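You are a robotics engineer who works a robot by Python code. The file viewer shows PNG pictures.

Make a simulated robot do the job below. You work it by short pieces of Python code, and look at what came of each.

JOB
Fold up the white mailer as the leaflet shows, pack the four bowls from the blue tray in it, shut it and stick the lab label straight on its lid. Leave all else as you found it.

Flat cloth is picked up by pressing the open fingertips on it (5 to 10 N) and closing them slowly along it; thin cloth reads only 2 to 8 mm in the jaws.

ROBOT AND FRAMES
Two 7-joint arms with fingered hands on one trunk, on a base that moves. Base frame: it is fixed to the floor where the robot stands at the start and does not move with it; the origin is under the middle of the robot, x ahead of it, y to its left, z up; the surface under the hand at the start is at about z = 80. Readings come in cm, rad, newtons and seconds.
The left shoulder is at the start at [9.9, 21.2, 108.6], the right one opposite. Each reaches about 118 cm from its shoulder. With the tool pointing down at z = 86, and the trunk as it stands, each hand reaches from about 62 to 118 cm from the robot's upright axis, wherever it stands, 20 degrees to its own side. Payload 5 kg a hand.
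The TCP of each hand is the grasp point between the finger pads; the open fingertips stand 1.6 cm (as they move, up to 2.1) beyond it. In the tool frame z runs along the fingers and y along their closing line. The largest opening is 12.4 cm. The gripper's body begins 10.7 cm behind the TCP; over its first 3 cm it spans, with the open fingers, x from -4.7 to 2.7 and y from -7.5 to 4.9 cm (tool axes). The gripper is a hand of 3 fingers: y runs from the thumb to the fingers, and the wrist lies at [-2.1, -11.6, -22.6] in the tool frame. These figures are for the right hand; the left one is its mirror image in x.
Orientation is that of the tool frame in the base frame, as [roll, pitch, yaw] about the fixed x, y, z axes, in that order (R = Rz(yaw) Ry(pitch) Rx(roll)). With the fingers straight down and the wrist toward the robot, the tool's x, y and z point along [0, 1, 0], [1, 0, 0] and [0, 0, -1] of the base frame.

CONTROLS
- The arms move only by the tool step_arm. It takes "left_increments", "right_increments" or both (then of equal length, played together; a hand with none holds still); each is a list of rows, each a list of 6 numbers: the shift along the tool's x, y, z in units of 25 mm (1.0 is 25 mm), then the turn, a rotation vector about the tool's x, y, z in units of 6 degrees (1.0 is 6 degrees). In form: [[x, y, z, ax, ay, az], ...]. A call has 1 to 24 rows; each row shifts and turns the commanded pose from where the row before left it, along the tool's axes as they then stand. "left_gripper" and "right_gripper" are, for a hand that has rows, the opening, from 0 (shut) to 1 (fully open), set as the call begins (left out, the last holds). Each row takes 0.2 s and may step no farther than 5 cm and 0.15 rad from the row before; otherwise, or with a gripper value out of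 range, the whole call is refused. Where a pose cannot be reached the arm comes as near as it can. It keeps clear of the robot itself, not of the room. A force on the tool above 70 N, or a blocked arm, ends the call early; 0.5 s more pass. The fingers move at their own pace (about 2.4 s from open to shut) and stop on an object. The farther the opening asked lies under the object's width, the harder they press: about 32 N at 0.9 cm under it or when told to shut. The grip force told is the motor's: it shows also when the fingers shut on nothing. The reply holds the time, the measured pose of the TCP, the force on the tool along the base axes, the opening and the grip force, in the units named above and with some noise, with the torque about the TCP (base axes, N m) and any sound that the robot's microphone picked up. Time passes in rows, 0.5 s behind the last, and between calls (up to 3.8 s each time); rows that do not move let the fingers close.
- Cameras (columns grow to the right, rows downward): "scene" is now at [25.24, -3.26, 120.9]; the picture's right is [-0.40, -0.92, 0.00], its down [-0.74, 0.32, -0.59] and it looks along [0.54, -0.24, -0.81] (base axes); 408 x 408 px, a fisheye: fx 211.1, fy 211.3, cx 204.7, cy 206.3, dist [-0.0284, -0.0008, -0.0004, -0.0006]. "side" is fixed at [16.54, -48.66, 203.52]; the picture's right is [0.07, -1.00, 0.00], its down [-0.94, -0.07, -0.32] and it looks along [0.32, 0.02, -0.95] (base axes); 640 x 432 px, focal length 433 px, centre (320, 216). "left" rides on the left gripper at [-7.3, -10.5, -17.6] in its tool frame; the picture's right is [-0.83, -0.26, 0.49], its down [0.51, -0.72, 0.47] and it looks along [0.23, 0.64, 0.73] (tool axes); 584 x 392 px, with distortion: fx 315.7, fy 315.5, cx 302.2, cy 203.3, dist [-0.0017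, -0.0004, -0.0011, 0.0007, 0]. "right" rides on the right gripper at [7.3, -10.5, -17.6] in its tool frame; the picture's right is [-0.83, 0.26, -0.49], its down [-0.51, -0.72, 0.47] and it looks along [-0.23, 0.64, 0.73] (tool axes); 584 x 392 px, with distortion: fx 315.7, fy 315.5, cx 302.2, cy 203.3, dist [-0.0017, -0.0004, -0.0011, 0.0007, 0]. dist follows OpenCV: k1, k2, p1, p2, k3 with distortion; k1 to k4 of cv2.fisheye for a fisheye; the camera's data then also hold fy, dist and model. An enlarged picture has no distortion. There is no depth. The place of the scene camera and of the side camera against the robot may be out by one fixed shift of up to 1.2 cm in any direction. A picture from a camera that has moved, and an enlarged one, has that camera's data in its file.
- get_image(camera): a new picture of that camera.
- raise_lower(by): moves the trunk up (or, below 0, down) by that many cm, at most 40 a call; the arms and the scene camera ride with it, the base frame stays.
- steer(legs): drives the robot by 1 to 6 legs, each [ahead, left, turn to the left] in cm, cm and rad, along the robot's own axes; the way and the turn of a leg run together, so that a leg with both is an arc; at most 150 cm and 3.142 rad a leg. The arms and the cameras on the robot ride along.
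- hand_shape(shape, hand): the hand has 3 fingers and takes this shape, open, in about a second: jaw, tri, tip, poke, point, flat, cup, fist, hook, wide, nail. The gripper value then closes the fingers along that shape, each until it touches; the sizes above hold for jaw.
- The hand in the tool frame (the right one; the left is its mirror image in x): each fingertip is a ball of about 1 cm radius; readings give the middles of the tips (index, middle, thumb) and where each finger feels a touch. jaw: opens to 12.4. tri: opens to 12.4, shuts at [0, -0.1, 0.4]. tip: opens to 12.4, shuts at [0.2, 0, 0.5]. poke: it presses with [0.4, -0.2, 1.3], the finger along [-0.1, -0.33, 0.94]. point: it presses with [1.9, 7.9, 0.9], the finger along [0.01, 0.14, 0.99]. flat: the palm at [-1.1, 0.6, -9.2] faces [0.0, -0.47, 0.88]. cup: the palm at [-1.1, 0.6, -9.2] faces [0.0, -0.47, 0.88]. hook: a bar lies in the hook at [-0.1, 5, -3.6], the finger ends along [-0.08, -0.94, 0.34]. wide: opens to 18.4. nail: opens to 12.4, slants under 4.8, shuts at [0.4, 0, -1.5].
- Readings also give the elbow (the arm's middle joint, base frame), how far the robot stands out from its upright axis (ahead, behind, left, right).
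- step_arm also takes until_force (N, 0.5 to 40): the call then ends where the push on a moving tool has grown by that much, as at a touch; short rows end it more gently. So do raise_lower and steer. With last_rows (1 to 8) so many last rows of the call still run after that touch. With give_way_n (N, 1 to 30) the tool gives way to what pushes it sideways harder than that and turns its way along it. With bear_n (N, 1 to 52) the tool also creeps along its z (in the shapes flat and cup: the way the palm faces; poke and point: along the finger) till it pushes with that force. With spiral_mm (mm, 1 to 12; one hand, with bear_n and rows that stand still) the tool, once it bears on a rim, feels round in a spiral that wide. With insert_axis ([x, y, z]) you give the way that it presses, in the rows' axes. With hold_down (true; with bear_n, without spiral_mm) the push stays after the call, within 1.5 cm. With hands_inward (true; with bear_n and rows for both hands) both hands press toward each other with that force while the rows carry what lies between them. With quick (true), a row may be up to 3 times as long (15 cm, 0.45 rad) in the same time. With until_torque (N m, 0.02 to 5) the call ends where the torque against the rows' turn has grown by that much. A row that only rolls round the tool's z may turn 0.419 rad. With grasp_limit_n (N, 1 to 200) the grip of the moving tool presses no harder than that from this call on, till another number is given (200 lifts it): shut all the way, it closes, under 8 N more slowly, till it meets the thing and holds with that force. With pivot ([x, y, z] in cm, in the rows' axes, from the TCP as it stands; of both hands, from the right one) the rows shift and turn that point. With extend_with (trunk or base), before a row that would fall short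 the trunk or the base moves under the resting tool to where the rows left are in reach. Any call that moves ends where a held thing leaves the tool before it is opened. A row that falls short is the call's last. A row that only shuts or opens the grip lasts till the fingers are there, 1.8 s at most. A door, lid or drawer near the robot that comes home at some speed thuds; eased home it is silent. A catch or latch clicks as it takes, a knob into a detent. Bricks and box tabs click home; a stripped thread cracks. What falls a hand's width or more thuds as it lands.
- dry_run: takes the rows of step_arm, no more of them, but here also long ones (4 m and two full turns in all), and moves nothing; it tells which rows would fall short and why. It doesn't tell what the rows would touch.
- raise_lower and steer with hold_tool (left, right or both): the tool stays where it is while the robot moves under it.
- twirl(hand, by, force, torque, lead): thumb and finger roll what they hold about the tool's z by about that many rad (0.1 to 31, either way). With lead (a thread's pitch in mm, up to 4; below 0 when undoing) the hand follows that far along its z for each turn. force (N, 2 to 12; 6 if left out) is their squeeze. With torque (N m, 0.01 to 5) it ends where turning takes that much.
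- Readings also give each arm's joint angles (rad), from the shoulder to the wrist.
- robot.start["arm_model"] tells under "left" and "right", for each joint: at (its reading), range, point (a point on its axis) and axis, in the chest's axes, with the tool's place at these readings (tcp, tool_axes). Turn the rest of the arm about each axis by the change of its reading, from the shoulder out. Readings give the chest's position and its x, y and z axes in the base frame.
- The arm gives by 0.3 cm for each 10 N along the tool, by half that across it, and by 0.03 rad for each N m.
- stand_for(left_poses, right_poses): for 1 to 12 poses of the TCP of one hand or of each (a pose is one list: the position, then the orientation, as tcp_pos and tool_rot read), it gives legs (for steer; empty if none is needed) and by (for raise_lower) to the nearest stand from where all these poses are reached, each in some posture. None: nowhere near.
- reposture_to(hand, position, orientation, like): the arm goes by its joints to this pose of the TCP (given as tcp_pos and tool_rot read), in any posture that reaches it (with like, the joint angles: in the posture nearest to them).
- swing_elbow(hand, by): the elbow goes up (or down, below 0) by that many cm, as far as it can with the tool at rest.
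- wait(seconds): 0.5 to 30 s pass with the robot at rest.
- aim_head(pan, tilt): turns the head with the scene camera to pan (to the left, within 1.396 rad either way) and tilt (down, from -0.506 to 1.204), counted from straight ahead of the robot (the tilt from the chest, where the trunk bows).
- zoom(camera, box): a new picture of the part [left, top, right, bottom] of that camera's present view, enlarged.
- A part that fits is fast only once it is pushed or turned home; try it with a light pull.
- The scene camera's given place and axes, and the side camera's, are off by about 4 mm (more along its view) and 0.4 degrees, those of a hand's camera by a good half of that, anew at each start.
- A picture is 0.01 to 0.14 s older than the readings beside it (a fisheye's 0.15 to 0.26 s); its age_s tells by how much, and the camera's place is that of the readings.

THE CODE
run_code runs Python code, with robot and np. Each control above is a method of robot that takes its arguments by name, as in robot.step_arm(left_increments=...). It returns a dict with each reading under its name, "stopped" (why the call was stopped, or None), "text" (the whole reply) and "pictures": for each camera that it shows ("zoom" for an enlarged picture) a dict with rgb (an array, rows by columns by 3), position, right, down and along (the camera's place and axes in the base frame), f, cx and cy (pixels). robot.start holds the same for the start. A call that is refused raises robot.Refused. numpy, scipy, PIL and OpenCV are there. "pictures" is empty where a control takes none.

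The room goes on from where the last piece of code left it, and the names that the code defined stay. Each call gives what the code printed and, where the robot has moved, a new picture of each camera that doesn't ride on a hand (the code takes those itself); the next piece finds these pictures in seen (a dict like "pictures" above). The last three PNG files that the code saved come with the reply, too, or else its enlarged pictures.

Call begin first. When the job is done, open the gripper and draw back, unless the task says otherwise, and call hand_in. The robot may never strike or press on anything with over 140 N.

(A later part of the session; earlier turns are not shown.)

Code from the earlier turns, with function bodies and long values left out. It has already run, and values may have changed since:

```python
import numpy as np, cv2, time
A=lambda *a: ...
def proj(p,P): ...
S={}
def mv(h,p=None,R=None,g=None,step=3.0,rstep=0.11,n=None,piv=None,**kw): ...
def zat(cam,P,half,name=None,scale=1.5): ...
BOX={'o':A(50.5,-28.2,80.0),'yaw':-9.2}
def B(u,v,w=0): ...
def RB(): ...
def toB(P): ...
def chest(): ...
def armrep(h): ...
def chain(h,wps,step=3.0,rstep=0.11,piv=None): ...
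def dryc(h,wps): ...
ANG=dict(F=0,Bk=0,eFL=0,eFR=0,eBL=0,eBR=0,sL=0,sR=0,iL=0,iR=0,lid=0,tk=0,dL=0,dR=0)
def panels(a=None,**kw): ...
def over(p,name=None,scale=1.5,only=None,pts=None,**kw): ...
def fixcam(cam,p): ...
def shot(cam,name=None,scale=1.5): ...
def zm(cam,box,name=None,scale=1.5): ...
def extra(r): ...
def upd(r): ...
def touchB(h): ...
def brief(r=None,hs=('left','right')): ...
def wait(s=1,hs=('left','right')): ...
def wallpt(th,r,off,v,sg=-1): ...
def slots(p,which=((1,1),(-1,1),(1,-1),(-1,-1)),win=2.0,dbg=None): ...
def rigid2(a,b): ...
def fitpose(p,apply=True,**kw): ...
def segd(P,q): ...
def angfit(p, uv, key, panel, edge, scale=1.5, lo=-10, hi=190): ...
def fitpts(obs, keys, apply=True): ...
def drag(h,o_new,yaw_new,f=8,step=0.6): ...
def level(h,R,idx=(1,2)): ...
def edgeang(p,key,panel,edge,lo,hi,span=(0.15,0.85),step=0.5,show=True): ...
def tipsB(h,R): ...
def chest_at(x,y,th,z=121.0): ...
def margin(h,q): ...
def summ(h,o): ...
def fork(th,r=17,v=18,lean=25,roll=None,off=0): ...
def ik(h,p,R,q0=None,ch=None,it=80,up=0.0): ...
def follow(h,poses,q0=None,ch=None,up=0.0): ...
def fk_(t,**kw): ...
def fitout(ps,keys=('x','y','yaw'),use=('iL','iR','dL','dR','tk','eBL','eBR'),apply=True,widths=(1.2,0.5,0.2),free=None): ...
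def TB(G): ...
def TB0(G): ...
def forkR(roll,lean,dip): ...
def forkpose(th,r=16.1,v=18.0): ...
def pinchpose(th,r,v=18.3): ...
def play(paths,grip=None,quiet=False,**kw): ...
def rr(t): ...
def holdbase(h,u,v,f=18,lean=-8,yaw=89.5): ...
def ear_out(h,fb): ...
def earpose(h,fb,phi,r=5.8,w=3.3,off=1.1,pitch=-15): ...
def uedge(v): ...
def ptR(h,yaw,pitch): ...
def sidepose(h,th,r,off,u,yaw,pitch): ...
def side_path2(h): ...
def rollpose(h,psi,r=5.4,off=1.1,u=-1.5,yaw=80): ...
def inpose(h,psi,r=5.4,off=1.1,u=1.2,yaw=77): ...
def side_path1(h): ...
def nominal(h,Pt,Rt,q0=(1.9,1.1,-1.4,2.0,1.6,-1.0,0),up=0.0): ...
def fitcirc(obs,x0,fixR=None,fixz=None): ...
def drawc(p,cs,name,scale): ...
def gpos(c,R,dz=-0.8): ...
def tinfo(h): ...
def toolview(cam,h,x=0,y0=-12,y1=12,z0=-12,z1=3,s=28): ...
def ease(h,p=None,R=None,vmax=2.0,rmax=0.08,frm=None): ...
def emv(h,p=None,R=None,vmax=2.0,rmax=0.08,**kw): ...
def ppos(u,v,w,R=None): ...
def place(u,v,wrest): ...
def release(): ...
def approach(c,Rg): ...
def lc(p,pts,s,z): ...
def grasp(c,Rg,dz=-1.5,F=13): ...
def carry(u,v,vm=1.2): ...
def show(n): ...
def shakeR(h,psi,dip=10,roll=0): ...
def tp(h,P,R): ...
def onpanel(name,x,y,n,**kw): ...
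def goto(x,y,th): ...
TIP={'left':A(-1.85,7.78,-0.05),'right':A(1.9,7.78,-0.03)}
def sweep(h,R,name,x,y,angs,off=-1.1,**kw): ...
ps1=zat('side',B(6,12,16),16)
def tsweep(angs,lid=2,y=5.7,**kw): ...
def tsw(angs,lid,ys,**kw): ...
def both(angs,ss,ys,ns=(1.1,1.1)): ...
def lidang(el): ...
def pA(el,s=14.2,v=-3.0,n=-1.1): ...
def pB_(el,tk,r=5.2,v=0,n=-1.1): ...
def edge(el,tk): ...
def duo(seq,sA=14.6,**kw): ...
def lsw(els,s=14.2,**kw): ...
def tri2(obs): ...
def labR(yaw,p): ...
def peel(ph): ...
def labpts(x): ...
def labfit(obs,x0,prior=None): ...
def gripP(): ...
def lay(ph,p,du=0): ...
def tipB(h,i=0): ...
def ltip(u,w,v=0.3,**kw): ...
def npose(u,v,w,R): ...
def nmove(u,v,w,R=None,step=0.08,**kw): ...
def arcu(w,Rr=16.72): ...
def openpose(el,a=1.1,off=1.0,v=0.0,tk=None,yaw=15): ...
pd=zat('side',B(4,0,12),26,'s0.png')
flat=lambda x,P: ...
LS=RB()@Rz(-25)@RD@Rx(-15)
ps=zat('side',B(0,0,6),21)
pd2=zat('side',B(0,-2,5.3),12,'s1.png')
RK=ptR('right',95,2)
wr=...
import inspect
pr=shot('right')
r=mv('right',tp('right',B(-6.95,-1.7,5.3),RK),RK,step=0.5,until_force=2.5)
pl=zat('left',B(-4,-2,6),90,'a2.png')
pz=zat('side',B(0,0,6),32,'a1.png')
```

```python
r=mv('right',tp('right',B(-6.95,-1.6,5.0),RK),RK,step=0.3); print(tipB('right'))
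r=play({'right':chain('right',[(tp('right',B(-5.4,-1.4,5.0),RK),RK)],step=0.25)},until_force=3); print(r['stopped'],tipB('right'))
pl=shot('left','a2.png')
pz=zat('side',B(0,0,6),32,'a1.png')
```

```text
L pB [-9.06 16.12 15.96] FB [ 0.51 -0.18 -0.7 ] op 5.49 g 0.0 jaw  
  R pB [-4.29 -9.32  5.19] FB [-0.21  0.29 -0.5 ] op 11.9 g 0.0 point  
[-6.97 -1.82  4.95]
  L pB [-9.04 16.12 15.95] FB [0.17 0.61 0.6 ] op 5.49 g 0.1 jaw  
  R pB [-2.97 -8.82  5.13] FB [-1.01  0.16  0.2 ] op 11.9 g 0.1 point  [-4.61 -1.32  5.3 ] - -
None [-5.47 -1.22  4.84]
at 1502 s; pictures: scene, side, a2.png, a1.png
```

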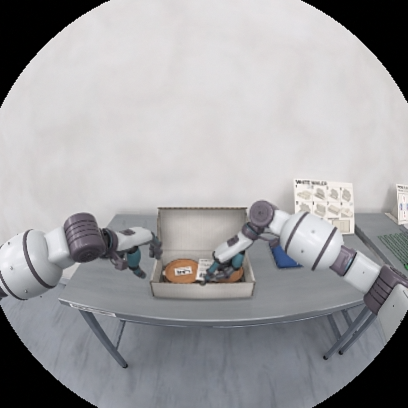

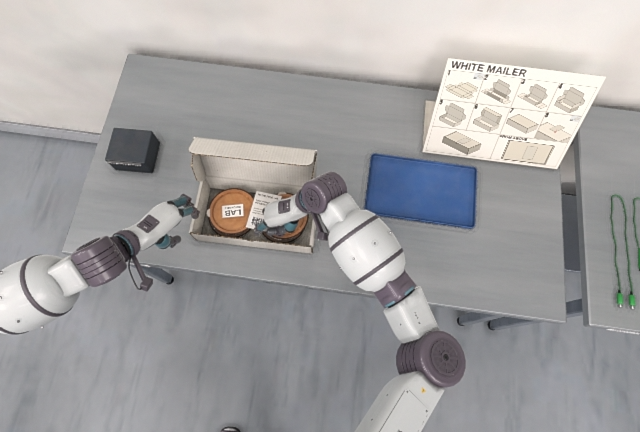

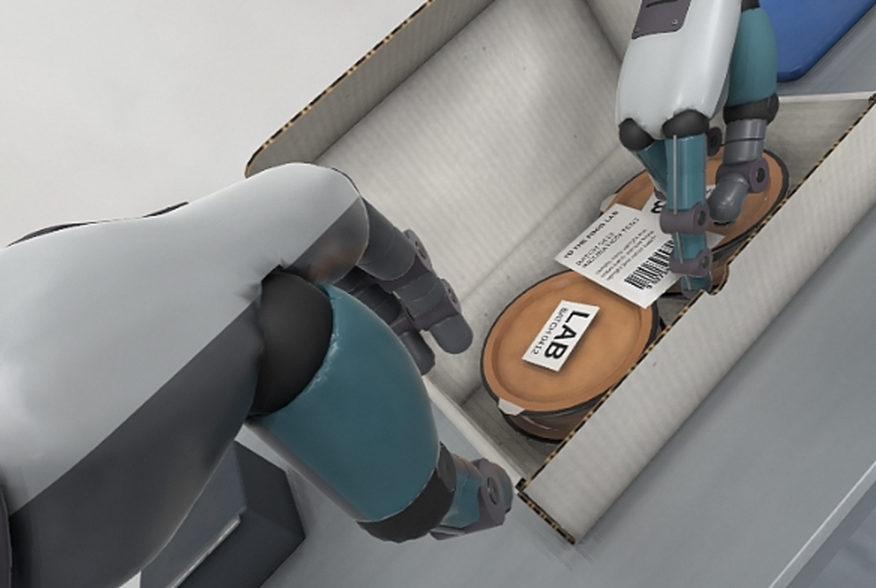

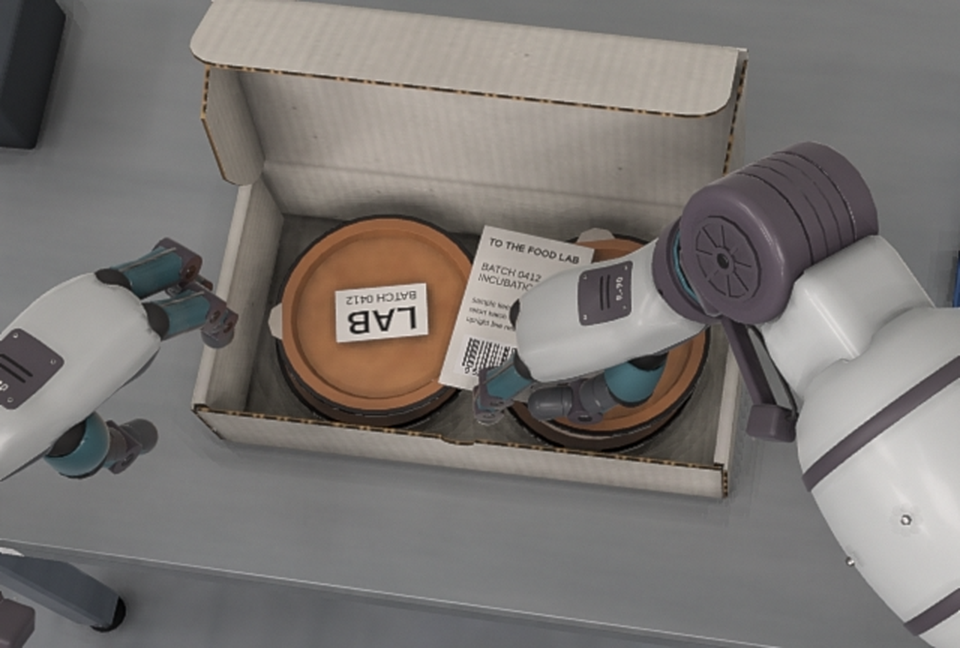

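```python
r=play({'right':chain('right',[(tp('right',B(-6.2,-1.2,5.2),RK),RK),(tp('right',B(-6.2,-1.2,12),RK),RK),(tp('right',B(-2,-22,18),ptR('right',85,-15)),ptR('right',85,-15))],step=2.0)}); print(r['stopped'],tipB('right'))
pe1=zat('side',B(0,-3,5.3),18,'a1.png')
ple=zat('left',B(0,-3,5.3),70,'a2.png')
pre=zat('right',B(0,-3,5.3),70,'a3.png')
```

```text
L pB [-9.06 16.11 15.95] FB [0.59 0.23 0.3 ] op 5.49 g 0.0 jaw  
  R pB [ -0.72 -29.72  15.92] FB [ 0.21 -0.19  0.8 ] op 11.9 g 0.0 point  
None [ -1.86 -22.18  17.87]
at 1505 s; pictures: scene, side, a1.png, a2.png, a3.png
```

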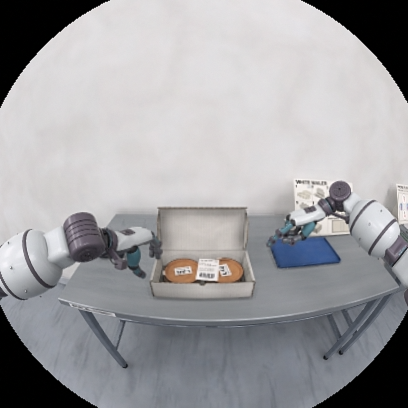

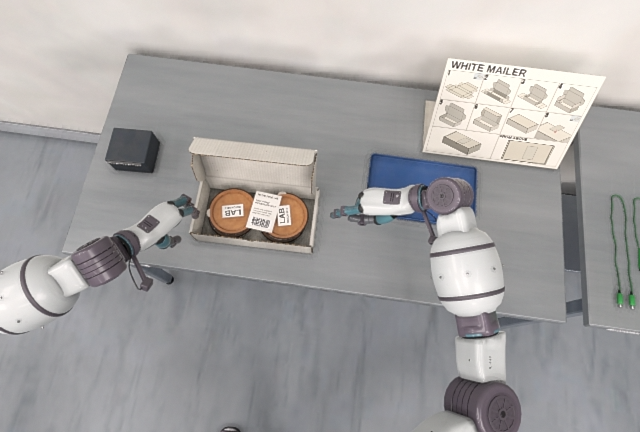

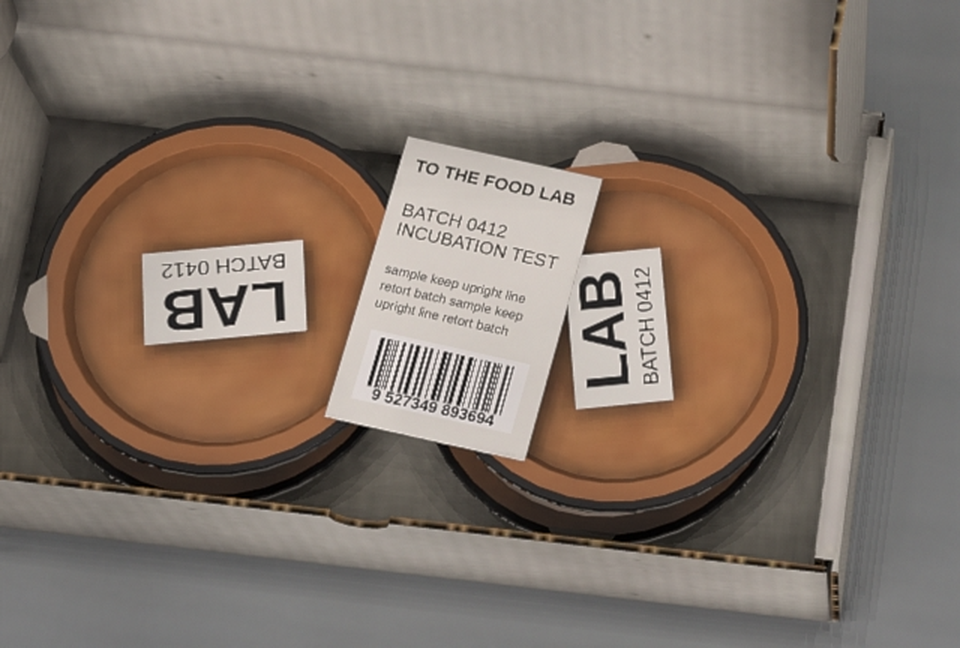

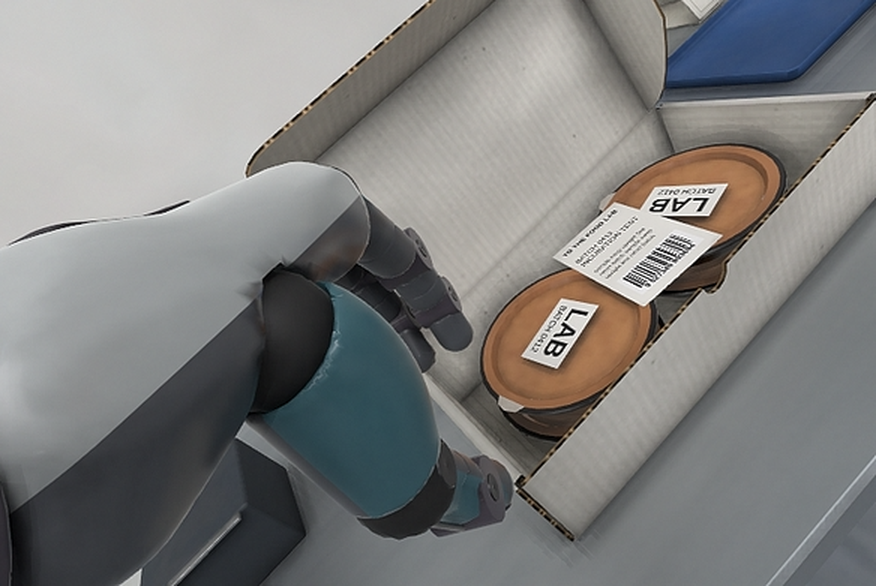

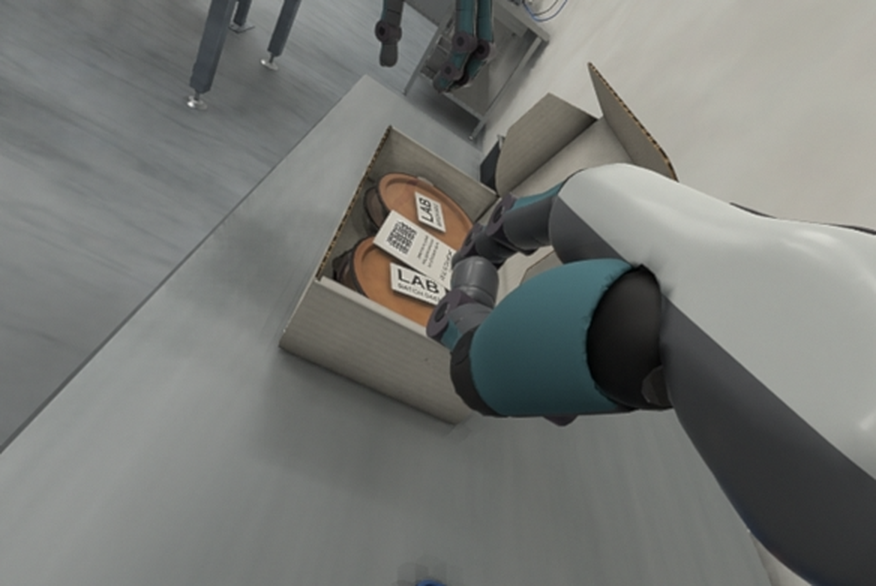

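```python
import cv2
from PIL import Image
def rect(p,w=5.35,u0=-9,u1=9,v0=-16,v1=8,s=40):
    us=np.linspace(u1,u0,int((u1-u0)*s)); vs=np.linspace(v1,v0,int((v1-v0)*s))
    pts=np.array([[u1,v1],[u1,v0],[u0,v0],[u0,v1]],float)
    src=np.array([proj(p,B(a,b,w)) for a,b in pts],np.float32)
    dst=np.array([[0,0],[len(vs),0],[len(vs),len(us)],[0,len(us)]],np.float32)
    H=cv2.getPerspectiveTransform(src,dst)
    return cv2.warpPerspective(np.ascontiguousarray(p['rgb']),H,(len(vs),len(us)),flags=cv2.INTER_CUBIC)
i1=rect(pd2); i2=rect(pe1)
Image.fromarray(i1).save('a1.png'); Image.fromarray(i2).save('a2.png')
```

```text
at 1505 s; pictures: a1.png, a2.png
```

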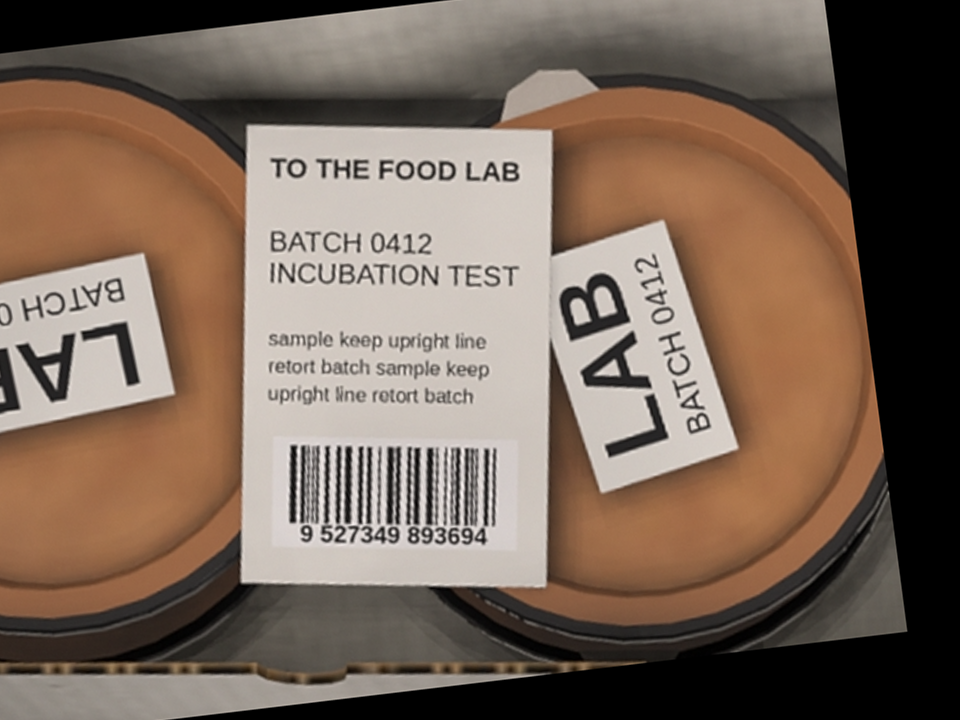

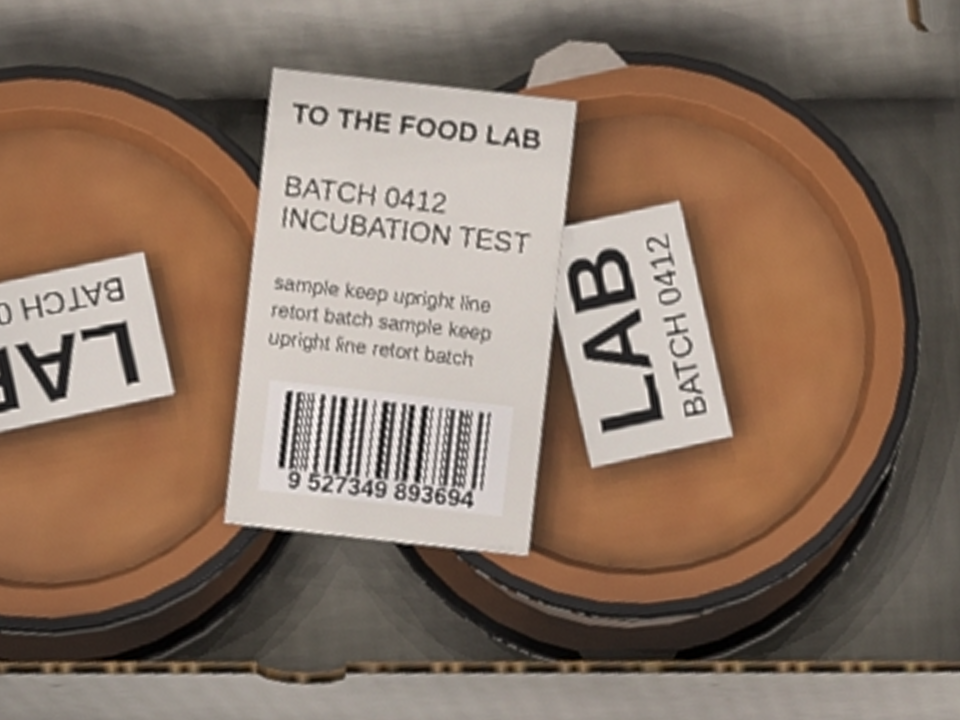

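```python
import types
fs=[k for k,v in list(globals().items()) if isinstance(v,types.FunctionType)]
print(fs)
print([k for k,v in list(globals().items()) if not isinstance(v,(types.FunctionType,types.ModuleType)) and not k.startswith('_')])
```

```text
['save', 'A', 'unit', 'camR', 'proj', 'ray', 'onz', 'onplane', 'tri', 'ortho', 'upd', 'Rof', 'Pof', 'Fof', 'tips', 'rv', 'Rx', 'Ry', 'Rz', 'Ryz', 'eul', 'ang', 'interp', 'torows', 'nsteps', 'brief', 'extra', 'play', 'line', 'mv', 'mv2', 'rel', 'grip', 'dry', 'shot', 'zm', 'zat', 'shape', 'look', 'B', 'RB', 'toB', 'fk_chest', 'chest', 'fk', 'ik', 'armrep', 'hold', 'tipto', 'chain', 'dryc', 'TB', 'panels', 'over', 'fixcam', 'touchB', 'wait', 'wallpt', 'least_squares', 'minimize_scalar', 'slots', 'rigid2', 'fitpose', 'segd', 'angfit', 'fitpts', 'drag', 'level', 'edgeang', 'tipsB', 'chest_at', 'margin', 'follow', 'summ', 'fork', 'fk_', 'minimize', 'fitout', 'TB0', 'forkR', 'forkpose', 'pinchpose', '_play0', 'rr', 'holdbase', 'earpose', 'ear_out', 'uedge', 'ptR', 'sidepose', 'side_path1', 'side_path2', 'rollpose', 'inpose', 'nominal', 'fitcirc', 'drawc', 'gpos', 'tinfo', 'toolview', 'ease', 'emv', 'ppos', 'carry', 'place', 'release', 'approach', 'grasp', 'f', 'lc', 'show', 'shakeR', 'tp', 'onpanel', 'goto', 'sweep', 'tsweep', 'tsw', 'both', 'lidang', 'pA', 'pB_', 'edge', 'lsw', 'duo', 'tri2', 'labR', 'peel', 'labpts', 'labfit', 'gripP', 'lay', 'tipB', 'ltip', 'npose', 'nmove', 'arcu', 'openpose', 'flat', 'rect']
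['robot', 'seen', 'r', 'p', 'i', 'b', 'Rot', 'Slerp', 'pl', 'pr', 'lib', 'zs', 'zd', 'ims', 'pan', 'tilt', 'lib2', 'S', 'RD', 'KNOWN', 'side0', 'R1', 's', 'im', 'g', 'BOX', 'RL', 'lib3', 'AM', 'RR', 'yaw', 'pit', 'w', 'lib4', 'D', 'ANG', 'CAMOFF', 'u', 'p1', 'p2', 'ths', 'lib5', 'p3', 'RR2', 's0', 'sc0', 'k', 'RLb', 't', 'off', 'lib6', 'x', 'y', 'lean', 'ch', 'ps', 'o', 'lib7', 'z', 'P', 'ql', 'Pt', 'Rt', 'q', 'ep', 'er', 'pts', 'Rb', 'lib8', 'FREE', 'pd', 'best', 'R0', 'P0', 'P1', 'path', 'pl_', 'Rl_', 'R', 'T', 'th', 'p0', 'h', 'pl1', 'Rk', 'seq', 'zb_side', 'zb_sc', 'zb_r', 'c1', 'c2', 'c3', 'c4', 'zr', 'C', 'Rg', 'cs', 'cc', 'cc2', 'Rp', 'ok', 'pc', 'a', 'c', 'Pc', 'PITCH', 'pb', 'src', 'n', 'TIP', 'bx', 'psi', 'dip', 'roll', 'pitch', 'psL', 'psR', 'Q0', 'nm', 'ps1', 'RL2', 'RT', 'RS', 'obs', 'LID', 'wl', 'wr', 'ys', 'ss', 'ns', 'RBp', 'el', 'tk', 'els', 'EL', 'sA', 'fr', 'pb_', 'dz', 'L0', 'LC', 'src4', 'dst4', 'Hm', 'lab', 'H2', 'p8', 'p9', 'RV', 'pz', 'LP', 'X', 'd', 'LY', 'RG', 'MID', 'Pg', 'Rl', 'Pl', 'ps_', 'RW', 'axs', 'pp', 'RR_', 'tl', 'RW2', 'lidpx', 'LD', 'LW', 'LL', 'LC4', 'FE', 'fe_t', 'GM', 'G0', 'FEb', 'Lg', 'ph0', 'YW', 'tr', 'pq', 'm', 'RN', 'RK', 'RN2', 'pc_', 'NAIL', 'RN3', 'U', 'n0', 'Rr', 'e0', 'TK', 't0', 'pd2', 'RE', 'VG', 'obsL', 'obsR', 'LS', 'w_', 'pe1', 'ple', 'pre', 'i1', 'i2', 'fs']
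at 1505 s; pictures: none, as the robot has not moved
```

```python
def ispic(x): return isinstance(x,dict) and 'rgb' in x
for k,v in list(globals().items()):
    if ispic(v): print(k,v['rgb'].shape,np.round(v['position'],1),round(float(v['f'])))
    elif isinstance(v,list) and len(v) and isinstance(v[0],tuple) and ispic(v[0][0]): print(k,'obs list',[ (np.round(o[0]['position'],0).tolist(),round(float(o[0]['f'])),o[2:]) for o in v][:6])
print(LS)
```

```text
pl (392, 584, 3) [ 30.1 -11.4 110.3] 316
pr (392, 584, 3) [ 43.1 -47.6 111.5] 316
zs (408, 408, 3) [ -0.4 -22.1 123.8] 324
zd (432, 640, 3) [ 16.5 -48.7 203.5] 870
side0 (432, 640, 3) [ 16.5 -48.7 203.5] 433
p1 (432, 640, 3) [ 15.7 -49.3 203.5] 574
p2 (392, 584, 3) [ 46.2 -77.  108.3] 316
p3 (392, 584, 3) [ 30.  -11.3 110.2] 316
s0 (432, 640, 3) [ 15.7 -49.3 203.5] 433
sc0 (408, 408, 3) [ 25.2  -3.3 120.9] 211
ps (432, 640, 3) [ 15.7 -49.3 203.5] 1909
pd (432, 640, 3) [ 15.7 -49.3 203.5] 1490
pl1 (392, 584, 3) [ 33.4 -12.5  97.8] 316
zb_side (432, 640, 3) [ 15.7 -49.3 203.5] 2227
zb_sc (408, 408, 3) [  5.6 -44.2 134.9] 1058
zb_r (392, 584, 3) [ 39.5 -86.1 115.7] 316
zr (391, 584, 3) [ 22.1 -77.2 123.6] 686
pc (408, 408, 3) [  0.1 -25.9 137.4] 536
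pb (432, 640, 3) [ 15.7 -49.3 203.5] 1474
ps1 (432, 640, 3) [ 15.7 -49.3 203.5] 2390
obs obs list [([16.0, -49.0, 204.0], 1490, ('F', 2, 143, 526)), ([16.0, -49.0, 204.0], 1490, ('F', 3, 773, 601)), ([16.0, -49.0, 204.0], 1490, ('lid', (0, 1), 300, 244)), ([16.0, -49.0, 204.0], 1490, ('lid', (0, 1), 700, 286)), ([16.0, -49.0, 204.0], 1490, ('lid', 2, 165, 37)), ([16.0, -49.0, 204.0], 1490, ('lid', 3, 798, 103))]
p8 (432, 640, 3) [ 15.7 -49.3 203.5] 4455
p9 (432, 640, 3) [ 15.7 -49.3 203.5] 4455
pz (432, 640, 3) [ 15.7 -49.3 203.5] 1254
pd2 (432, 640, 3) [ 15.7 -49.3 203.5] 3340
obsL obs list [([44.0, -36.0, 107.0], 855, ('NR', 786, 537, 1.5)), ([44.0, -36.0, 107.0], 855, (('FR', 'NR'), 540, 28, 1.5)), ([44.0, -36.0, 107.0], 855, (('FL', 'FR'), 250, 153, 1.5)), ([44.0, -36.0, 107.0], 855, (('FL', 'FR'), 470, 31, 1.5)), ([44.0, -36.0, 107.0], 855, (('NL', 'NR'), 690, 582, 1.5))]
obsR obs list [([46.0, -77.0, 108.0], 1364, ('FL', 585, 401, 1)), ([46.0, -77.0, 108.0], 1364, ('FR', 580, 542, 1)), ([46.0, -77.0, 108.0], 1364, ('NR', 139, 319, 1)), ([46.0, -77.0, 108.0], 1364, ('NL', 199, 197, 1))]
pe1 (432, 640, 3) [ 15.7 -49.3 203.5] 2227
ple (391, 584, 3) [ 30.  -11.4 110.3] 314
pre (391, 584, 3) [ 43.5 -71.4 110.4] 314
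[[ 0.46  0.86  0.23]
 [ 0.89 -0.45 -0.12]
 [ 0.    0.26 -0.97]]
at 1505 s; pictures: none, as the robot has not moved
```

```python
for nm_,pp_ in (('a1.png',ps),('a2.png',pd),('a3.png',ps1)):
    Image.fromarray(rect(pp_,s=25)).save(nm_)
```

```text
at 1505 s; pictures: a1.png, a2.png, a3.png
```

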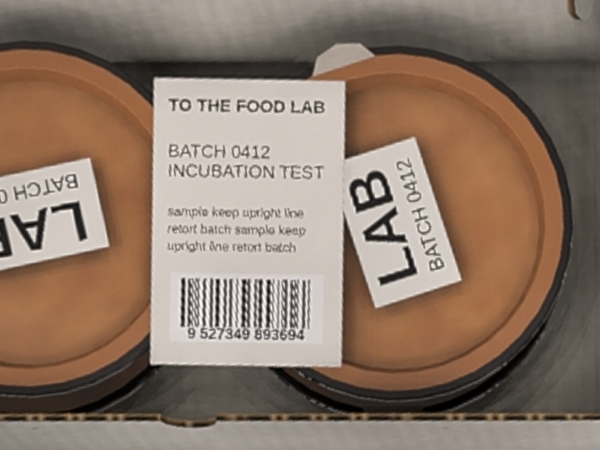

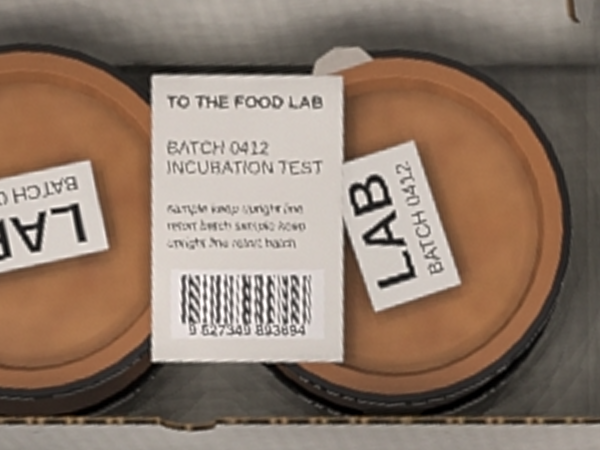

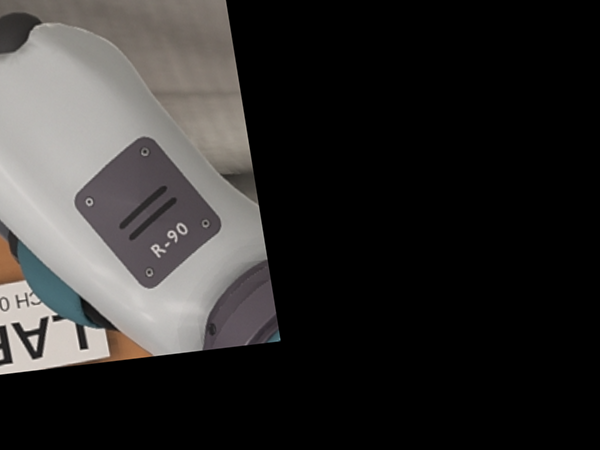

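```python
r=play({'right':chain('right',[(tp('right',B(-6.2,-0.7,13),RK),RK),(tp('right',B(-6.2,-0.7,7.5),RK),RK)],step=2.5)},quiet=True)
r=mv('right',tp('right',B(-6.2,-0.6,5.05),RK),RK,step=0.5,until_force=2.5,quiet=True); print(r['stopped'],tipB('right'))
r=play({'right':chain('right',[(tp('right',B(-4.3,-0.45,5.1),RK),RK)],step=0.15)},until_force=2.5); print(r['stopped'],tipB('right'))
wait(0.8,('right',))
pz=zat('side',B(0,-3,5.3),18,'a1.png')
pl=shot('left','a2.png')
```

```text
None [-5.96 -1.02  5.07]
  L pB [-9.04 15.95 16.07] FB [-0.28 -0.41 -0.8 ] op 5.49 g 0.0 jaw  
  R pB [-1.77 -7.87  5.28] FB [-1.42  0.44 -0.4 ] op 0.01 g 0.0 point  [-3.41 -0.55  5.29] - -
None [-4.35 -0.31  4.89]
  R pB [-1.76 -7.87  5.27] FBm [-0.41  0.19  0.06] op 11.91 g 0.0 point
at 1514 s; pictures: scene, side, a1.png, a2.png
```

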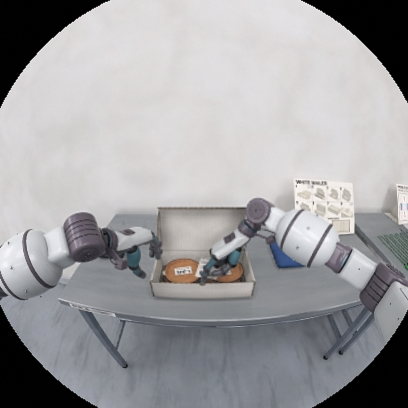

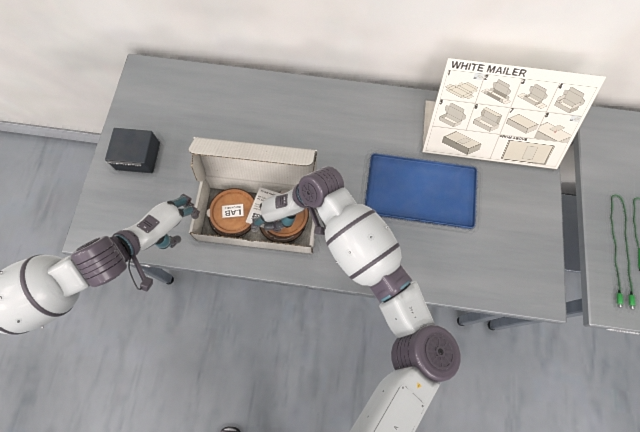

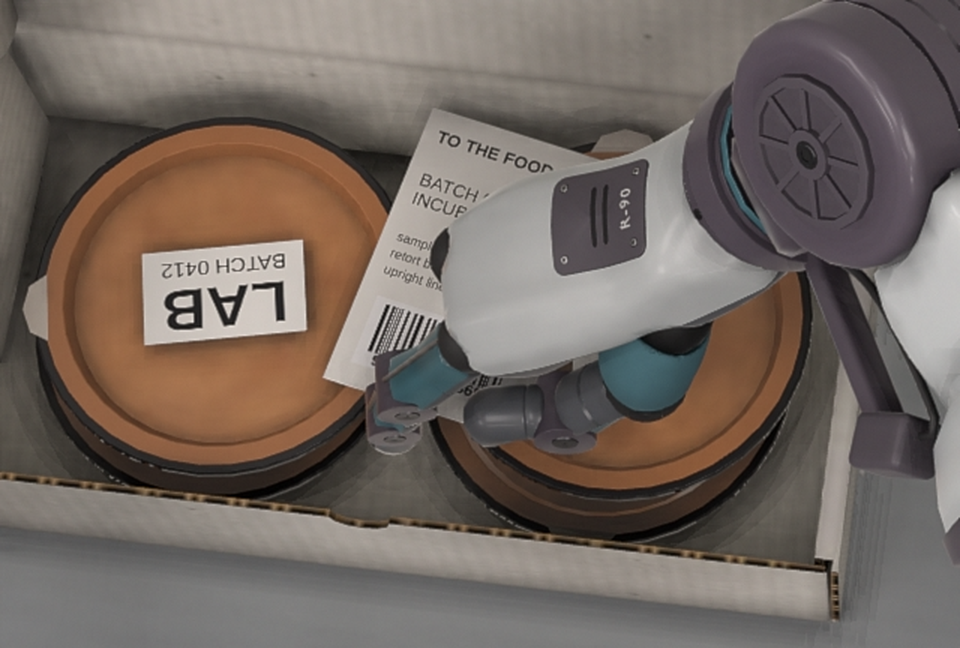

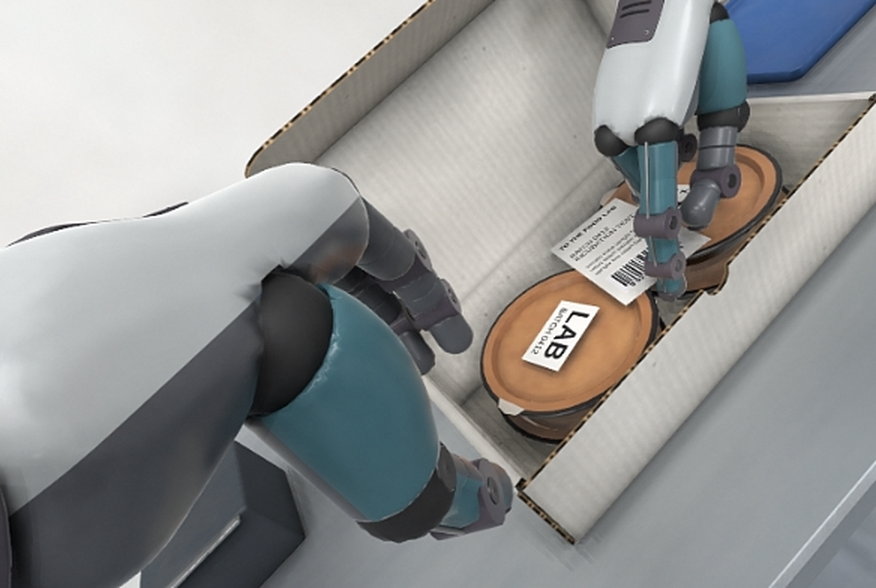

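```python
RH=ptR('right',85,-15)
r=play({'right':chain('right',[(tp('right',B(-5.3,-0.5,5.3),RK),RK),(tp('right',B(-5.3,-0.5,12),RK),RK),(tp('right',B(-2,-20,16),RH),RH)],step=2.0)},quiet=True); print(r['stopped'],tipB('right'))
pe2=zat('side',B(0,-3,5.3),18)
Image.fromarray(rect(pe2)).save('a1.png')
print(S['left_fingertips'],S['right_fingertips'])
print((A(*S['right_fingertips'][2])-A(*S['right_fingertips'][0]))@RH.T@RB())
```

```text
None [ -2.02 -20.13  16.32]
[[-0.93, 3.67, 0.52], [1.56, 3.71, 0.43], [0.02, -3.87, 0.48]] [[1.86, 7.83, -0.12], [-1.42, -0.9, -6.89], [2.32, 3.7, -3.38]]
[-0.88 -4.77  2.08]
at 1517 s; pictures: scene, side, a1.png
```

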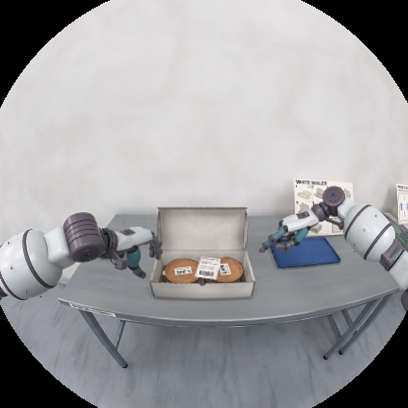

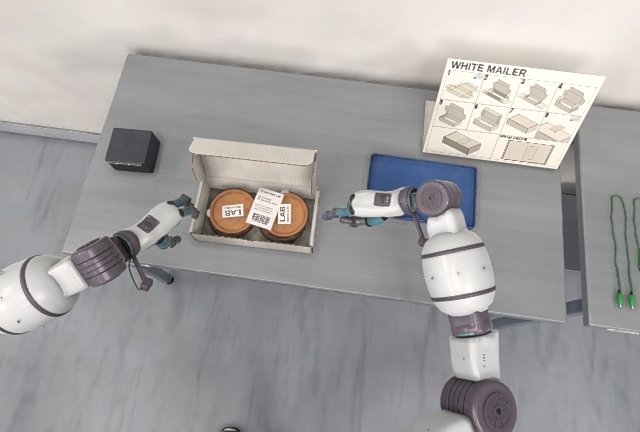

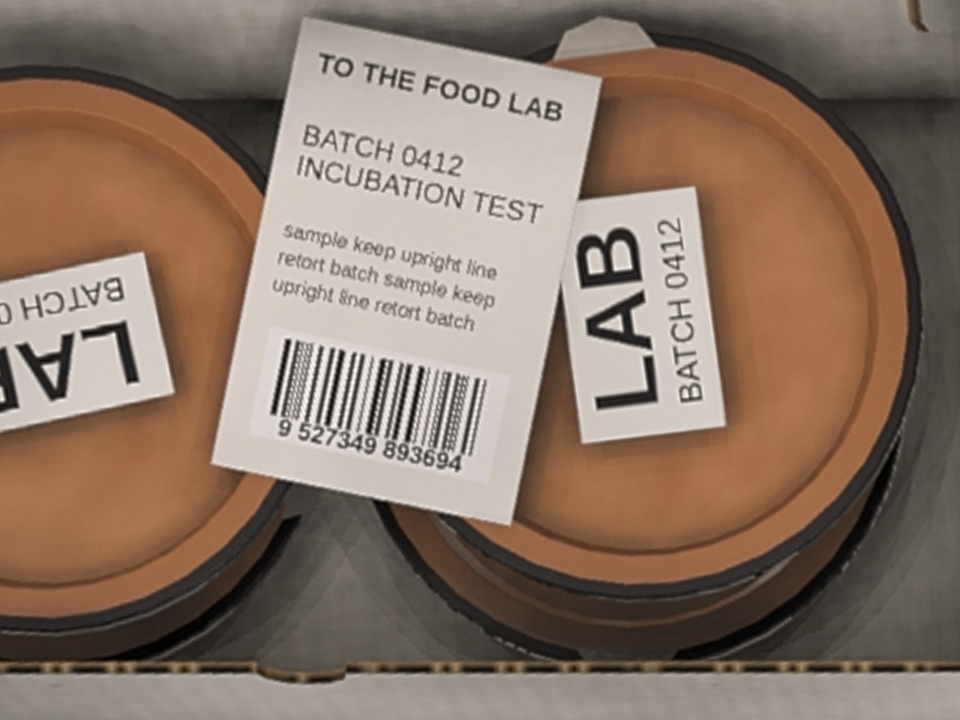

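```python
YS=BOX['yaw']-8
def thp(u,w,p,v=-0.7,th=None):
    R=labR(YS,p); th=A(*S['left_fingertips'][2]) if th is None else th
    return (B(u,v,w)-R@th,R)
wl=[thp(-9,15,74,v=8),thp(-4.6,12,74),thp(-4.6,5.35,74),thp(-4.3,4.4,71),thp(-3.5,3.9,64),thp(-2.9,3.7,60),thp(-2.2,6.5,52),thp(-0.6,8.5,38)]
print(dryc('left',wl))
r=play({'left':chain('left',wl[:2],step=2.5)}); print(r['stopped'],tipB('left',2)); armrep('left')
r=mv('left',*thp(-4.6,7.5,74),step=1.0,until_force=2.5); print(r['stopped'],tipB('left',2))
pr=zat('right',B(-2,-1,7),90,'a1.png'); pl=shot('left','a2.png')
```

```text
every row is in reach
left fingertips at the last pose, as now bent (base frame): [[58.3, -30.6, 94.6], [58.8, -28.2, 94.6], [53.8, -28.8, 88.7]]
  L pB [-1.19 -1.24 13.44] FB [-0.44  0.78  0.2 ] op 5.49 g 0.0 jaw  
  R pB [ -0.84 -27.92  14.09] FB [-0.   0.1 -0.1] op 11.91 g 0.1 point  
None [-4.74 -0.7  11.91]
left q [ 1.57  0.54 -1.11  1.97  0.39 -1.43  1.05] elbow [22.73 16.33 99.87] wrist [ 36.6  -23.91 112.21] fk err [-0.06  0.07  0.09]
  L pB [-0.94 -1.28  9.15] FB [-0.02  0.5  -1.1 ] op 5.49 g 0.0 jaw  
  R pB [ -0.85 -27.89  14.1 ] FB [-1.18 -0.45  0.5 ] op 11.91 g 0.1 point  
None [-4.48 -0.76  7.61]
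at 1521 s; pictures: scene, side, a1.png, a2.png
```

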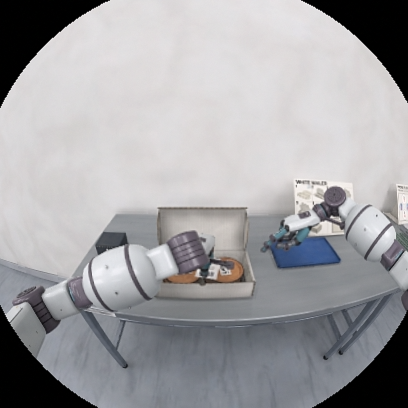

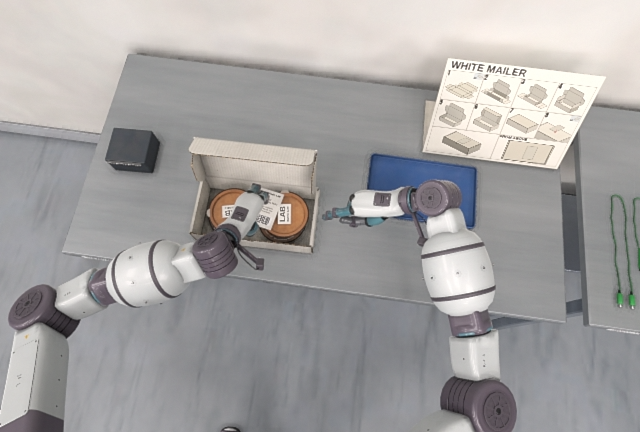

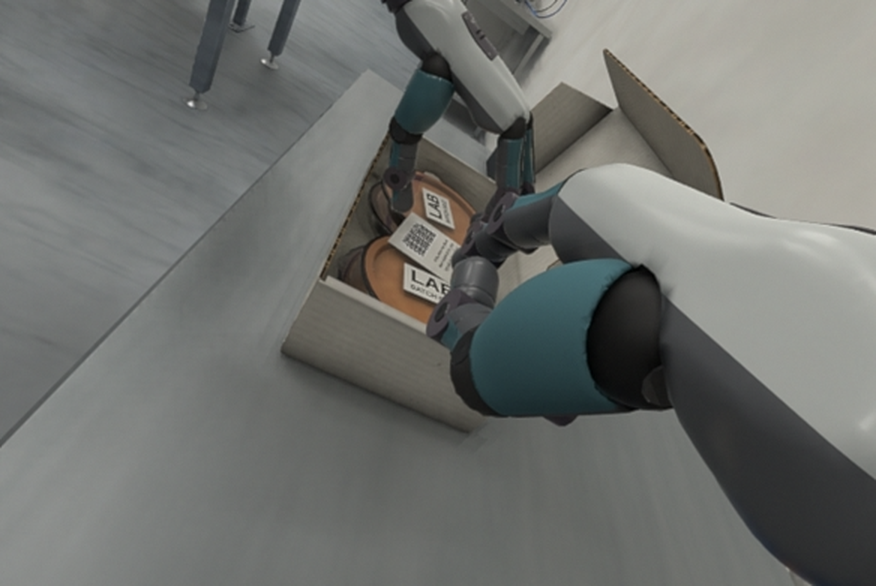

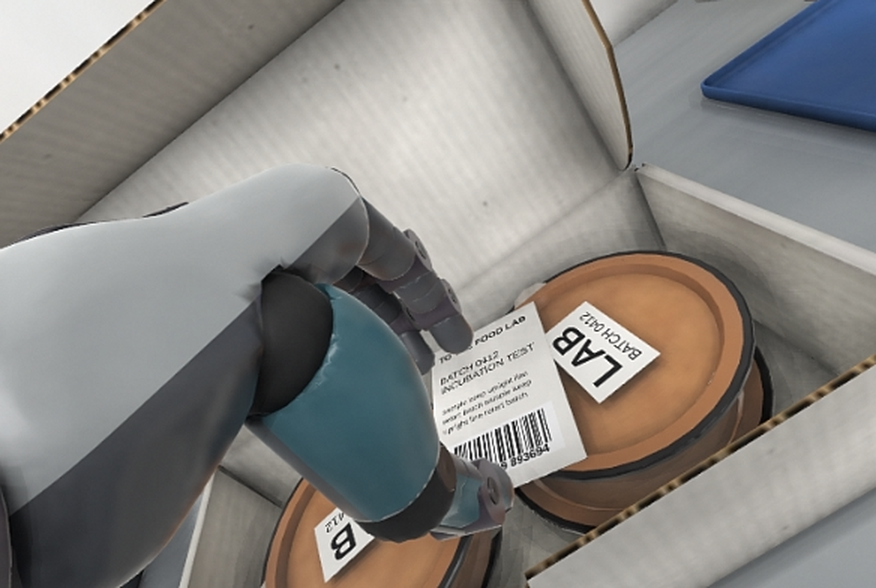

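```python
r=play({'left':chain('left',[thp(-4.6,5.35,74),thp(-4.35,4.4,71)],step=0.4,rstep=0.02)},until_force=2.5); print(r['stopped'],tipB('left',2),tipB('left',0))
if not r['stopped']:
    r=play({'left':chain('left',[thp(-3.6,3.9,64)],step=0.2,rstep=0.02)},until_force=2.5); print(r['stopped'],tipB('left',2),tipB('left',0))
wait(0.8,('left',))
pr=zat('right',B(-2,-1,7),14,'a1.png'); pl=shot('left','a2.png')
```

```text
L pB [-0.95 -1.23  5.91] FB [ 0.27  0.71 -0.6 ] op 5.49 g 0.1 jaw  
  R pB [ -0.85 -27.89  14.1 ] FB [-0.31  0.19 -0.1 ] op 11.91 g 0.0 point  
None [-4.42 -0.72  4.2 ] [ 2.52 -2.67  6.61]
  L pB [-0.25 -1.12  6.11] FB [0.17 0.71 0.1 ] op 5.49 g 0.0 jaw  - - [-3.41 -0.72  5.31]
  R pB [ -0.86 -27.89  14.1 ] FB [0.79 0.24 0.1 ] op 11.91 g 0.0 point  
None [-3.48 -0.65  3.98] [ 3.12 -2.52  7.25]
  L pB [-0.26 -1.14  6.12] FBm [-0.07  0.26 -0.3 ] op 5.58 g 0.0 jaw
at 1526 s; pictures: scene, side, a1.png, a2.png
```

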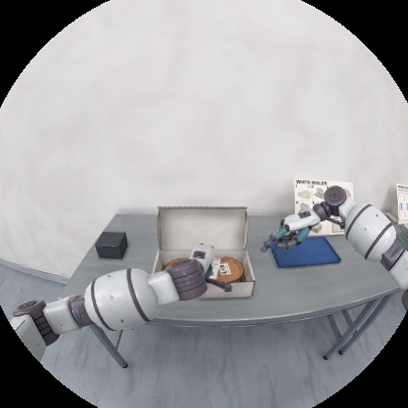

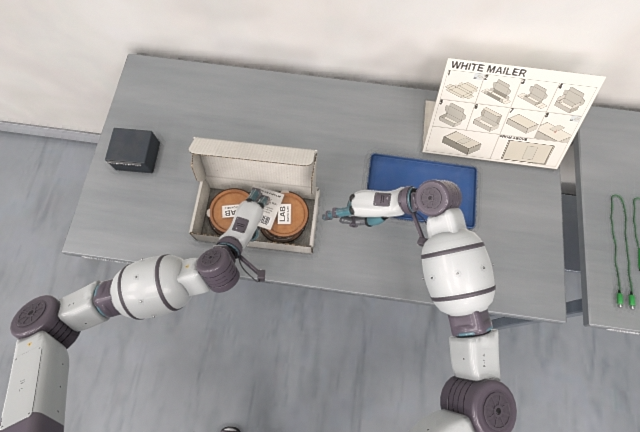

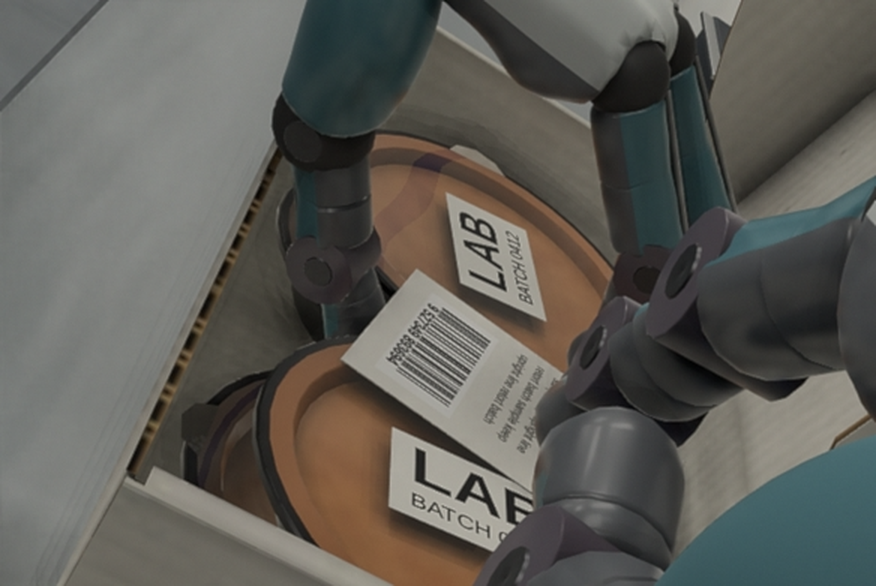

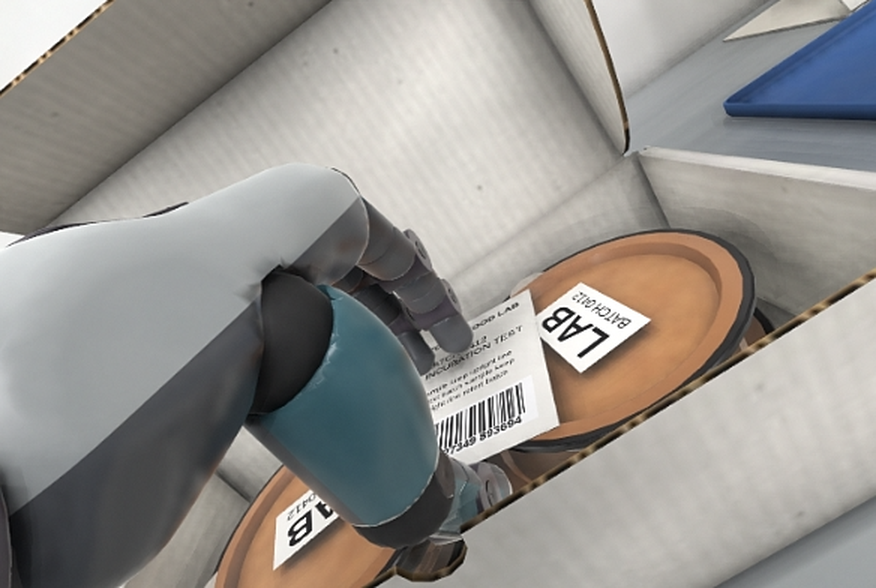

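```python
r=play({'left':chain('left',[thp(-3.1,4.2,60.5),thp(-2.75,4.75,56)],step=0.12,rstep=0.015)},until_force=3); print(r['stopped'],tipB('left',2),tipB('left',0))
wait(0.8,('left',))
pr=zat('right',B(-2,-1,7),14,'a1.png'); pl=shot('left','a2.png'); pz=zat('side',B(0,-3,5.3),18,'a3.png')
```

```text
L pB [ 0.4  -1.04  7.2 ] FB [ 0.21 -0.29 -0.7 ] op 5.48 g 0.0 jaw  
  R pB [ -0.86 -27.89  14.1 ] FB [ 0.54 -0.98 -0.3 ] op 11.91 g 0.0 point  
None [-2.6  -0.63  4.66] [ 3.58 -2.42  8.81]
  L pB [ 0.4  -1.05  7.2 ] FBm [-0.12  0.02  0.08] op 5.48 g 0.0 jaw
at 1530 s; pictures: scene, side, a1.png, a2.png, a3.png
```

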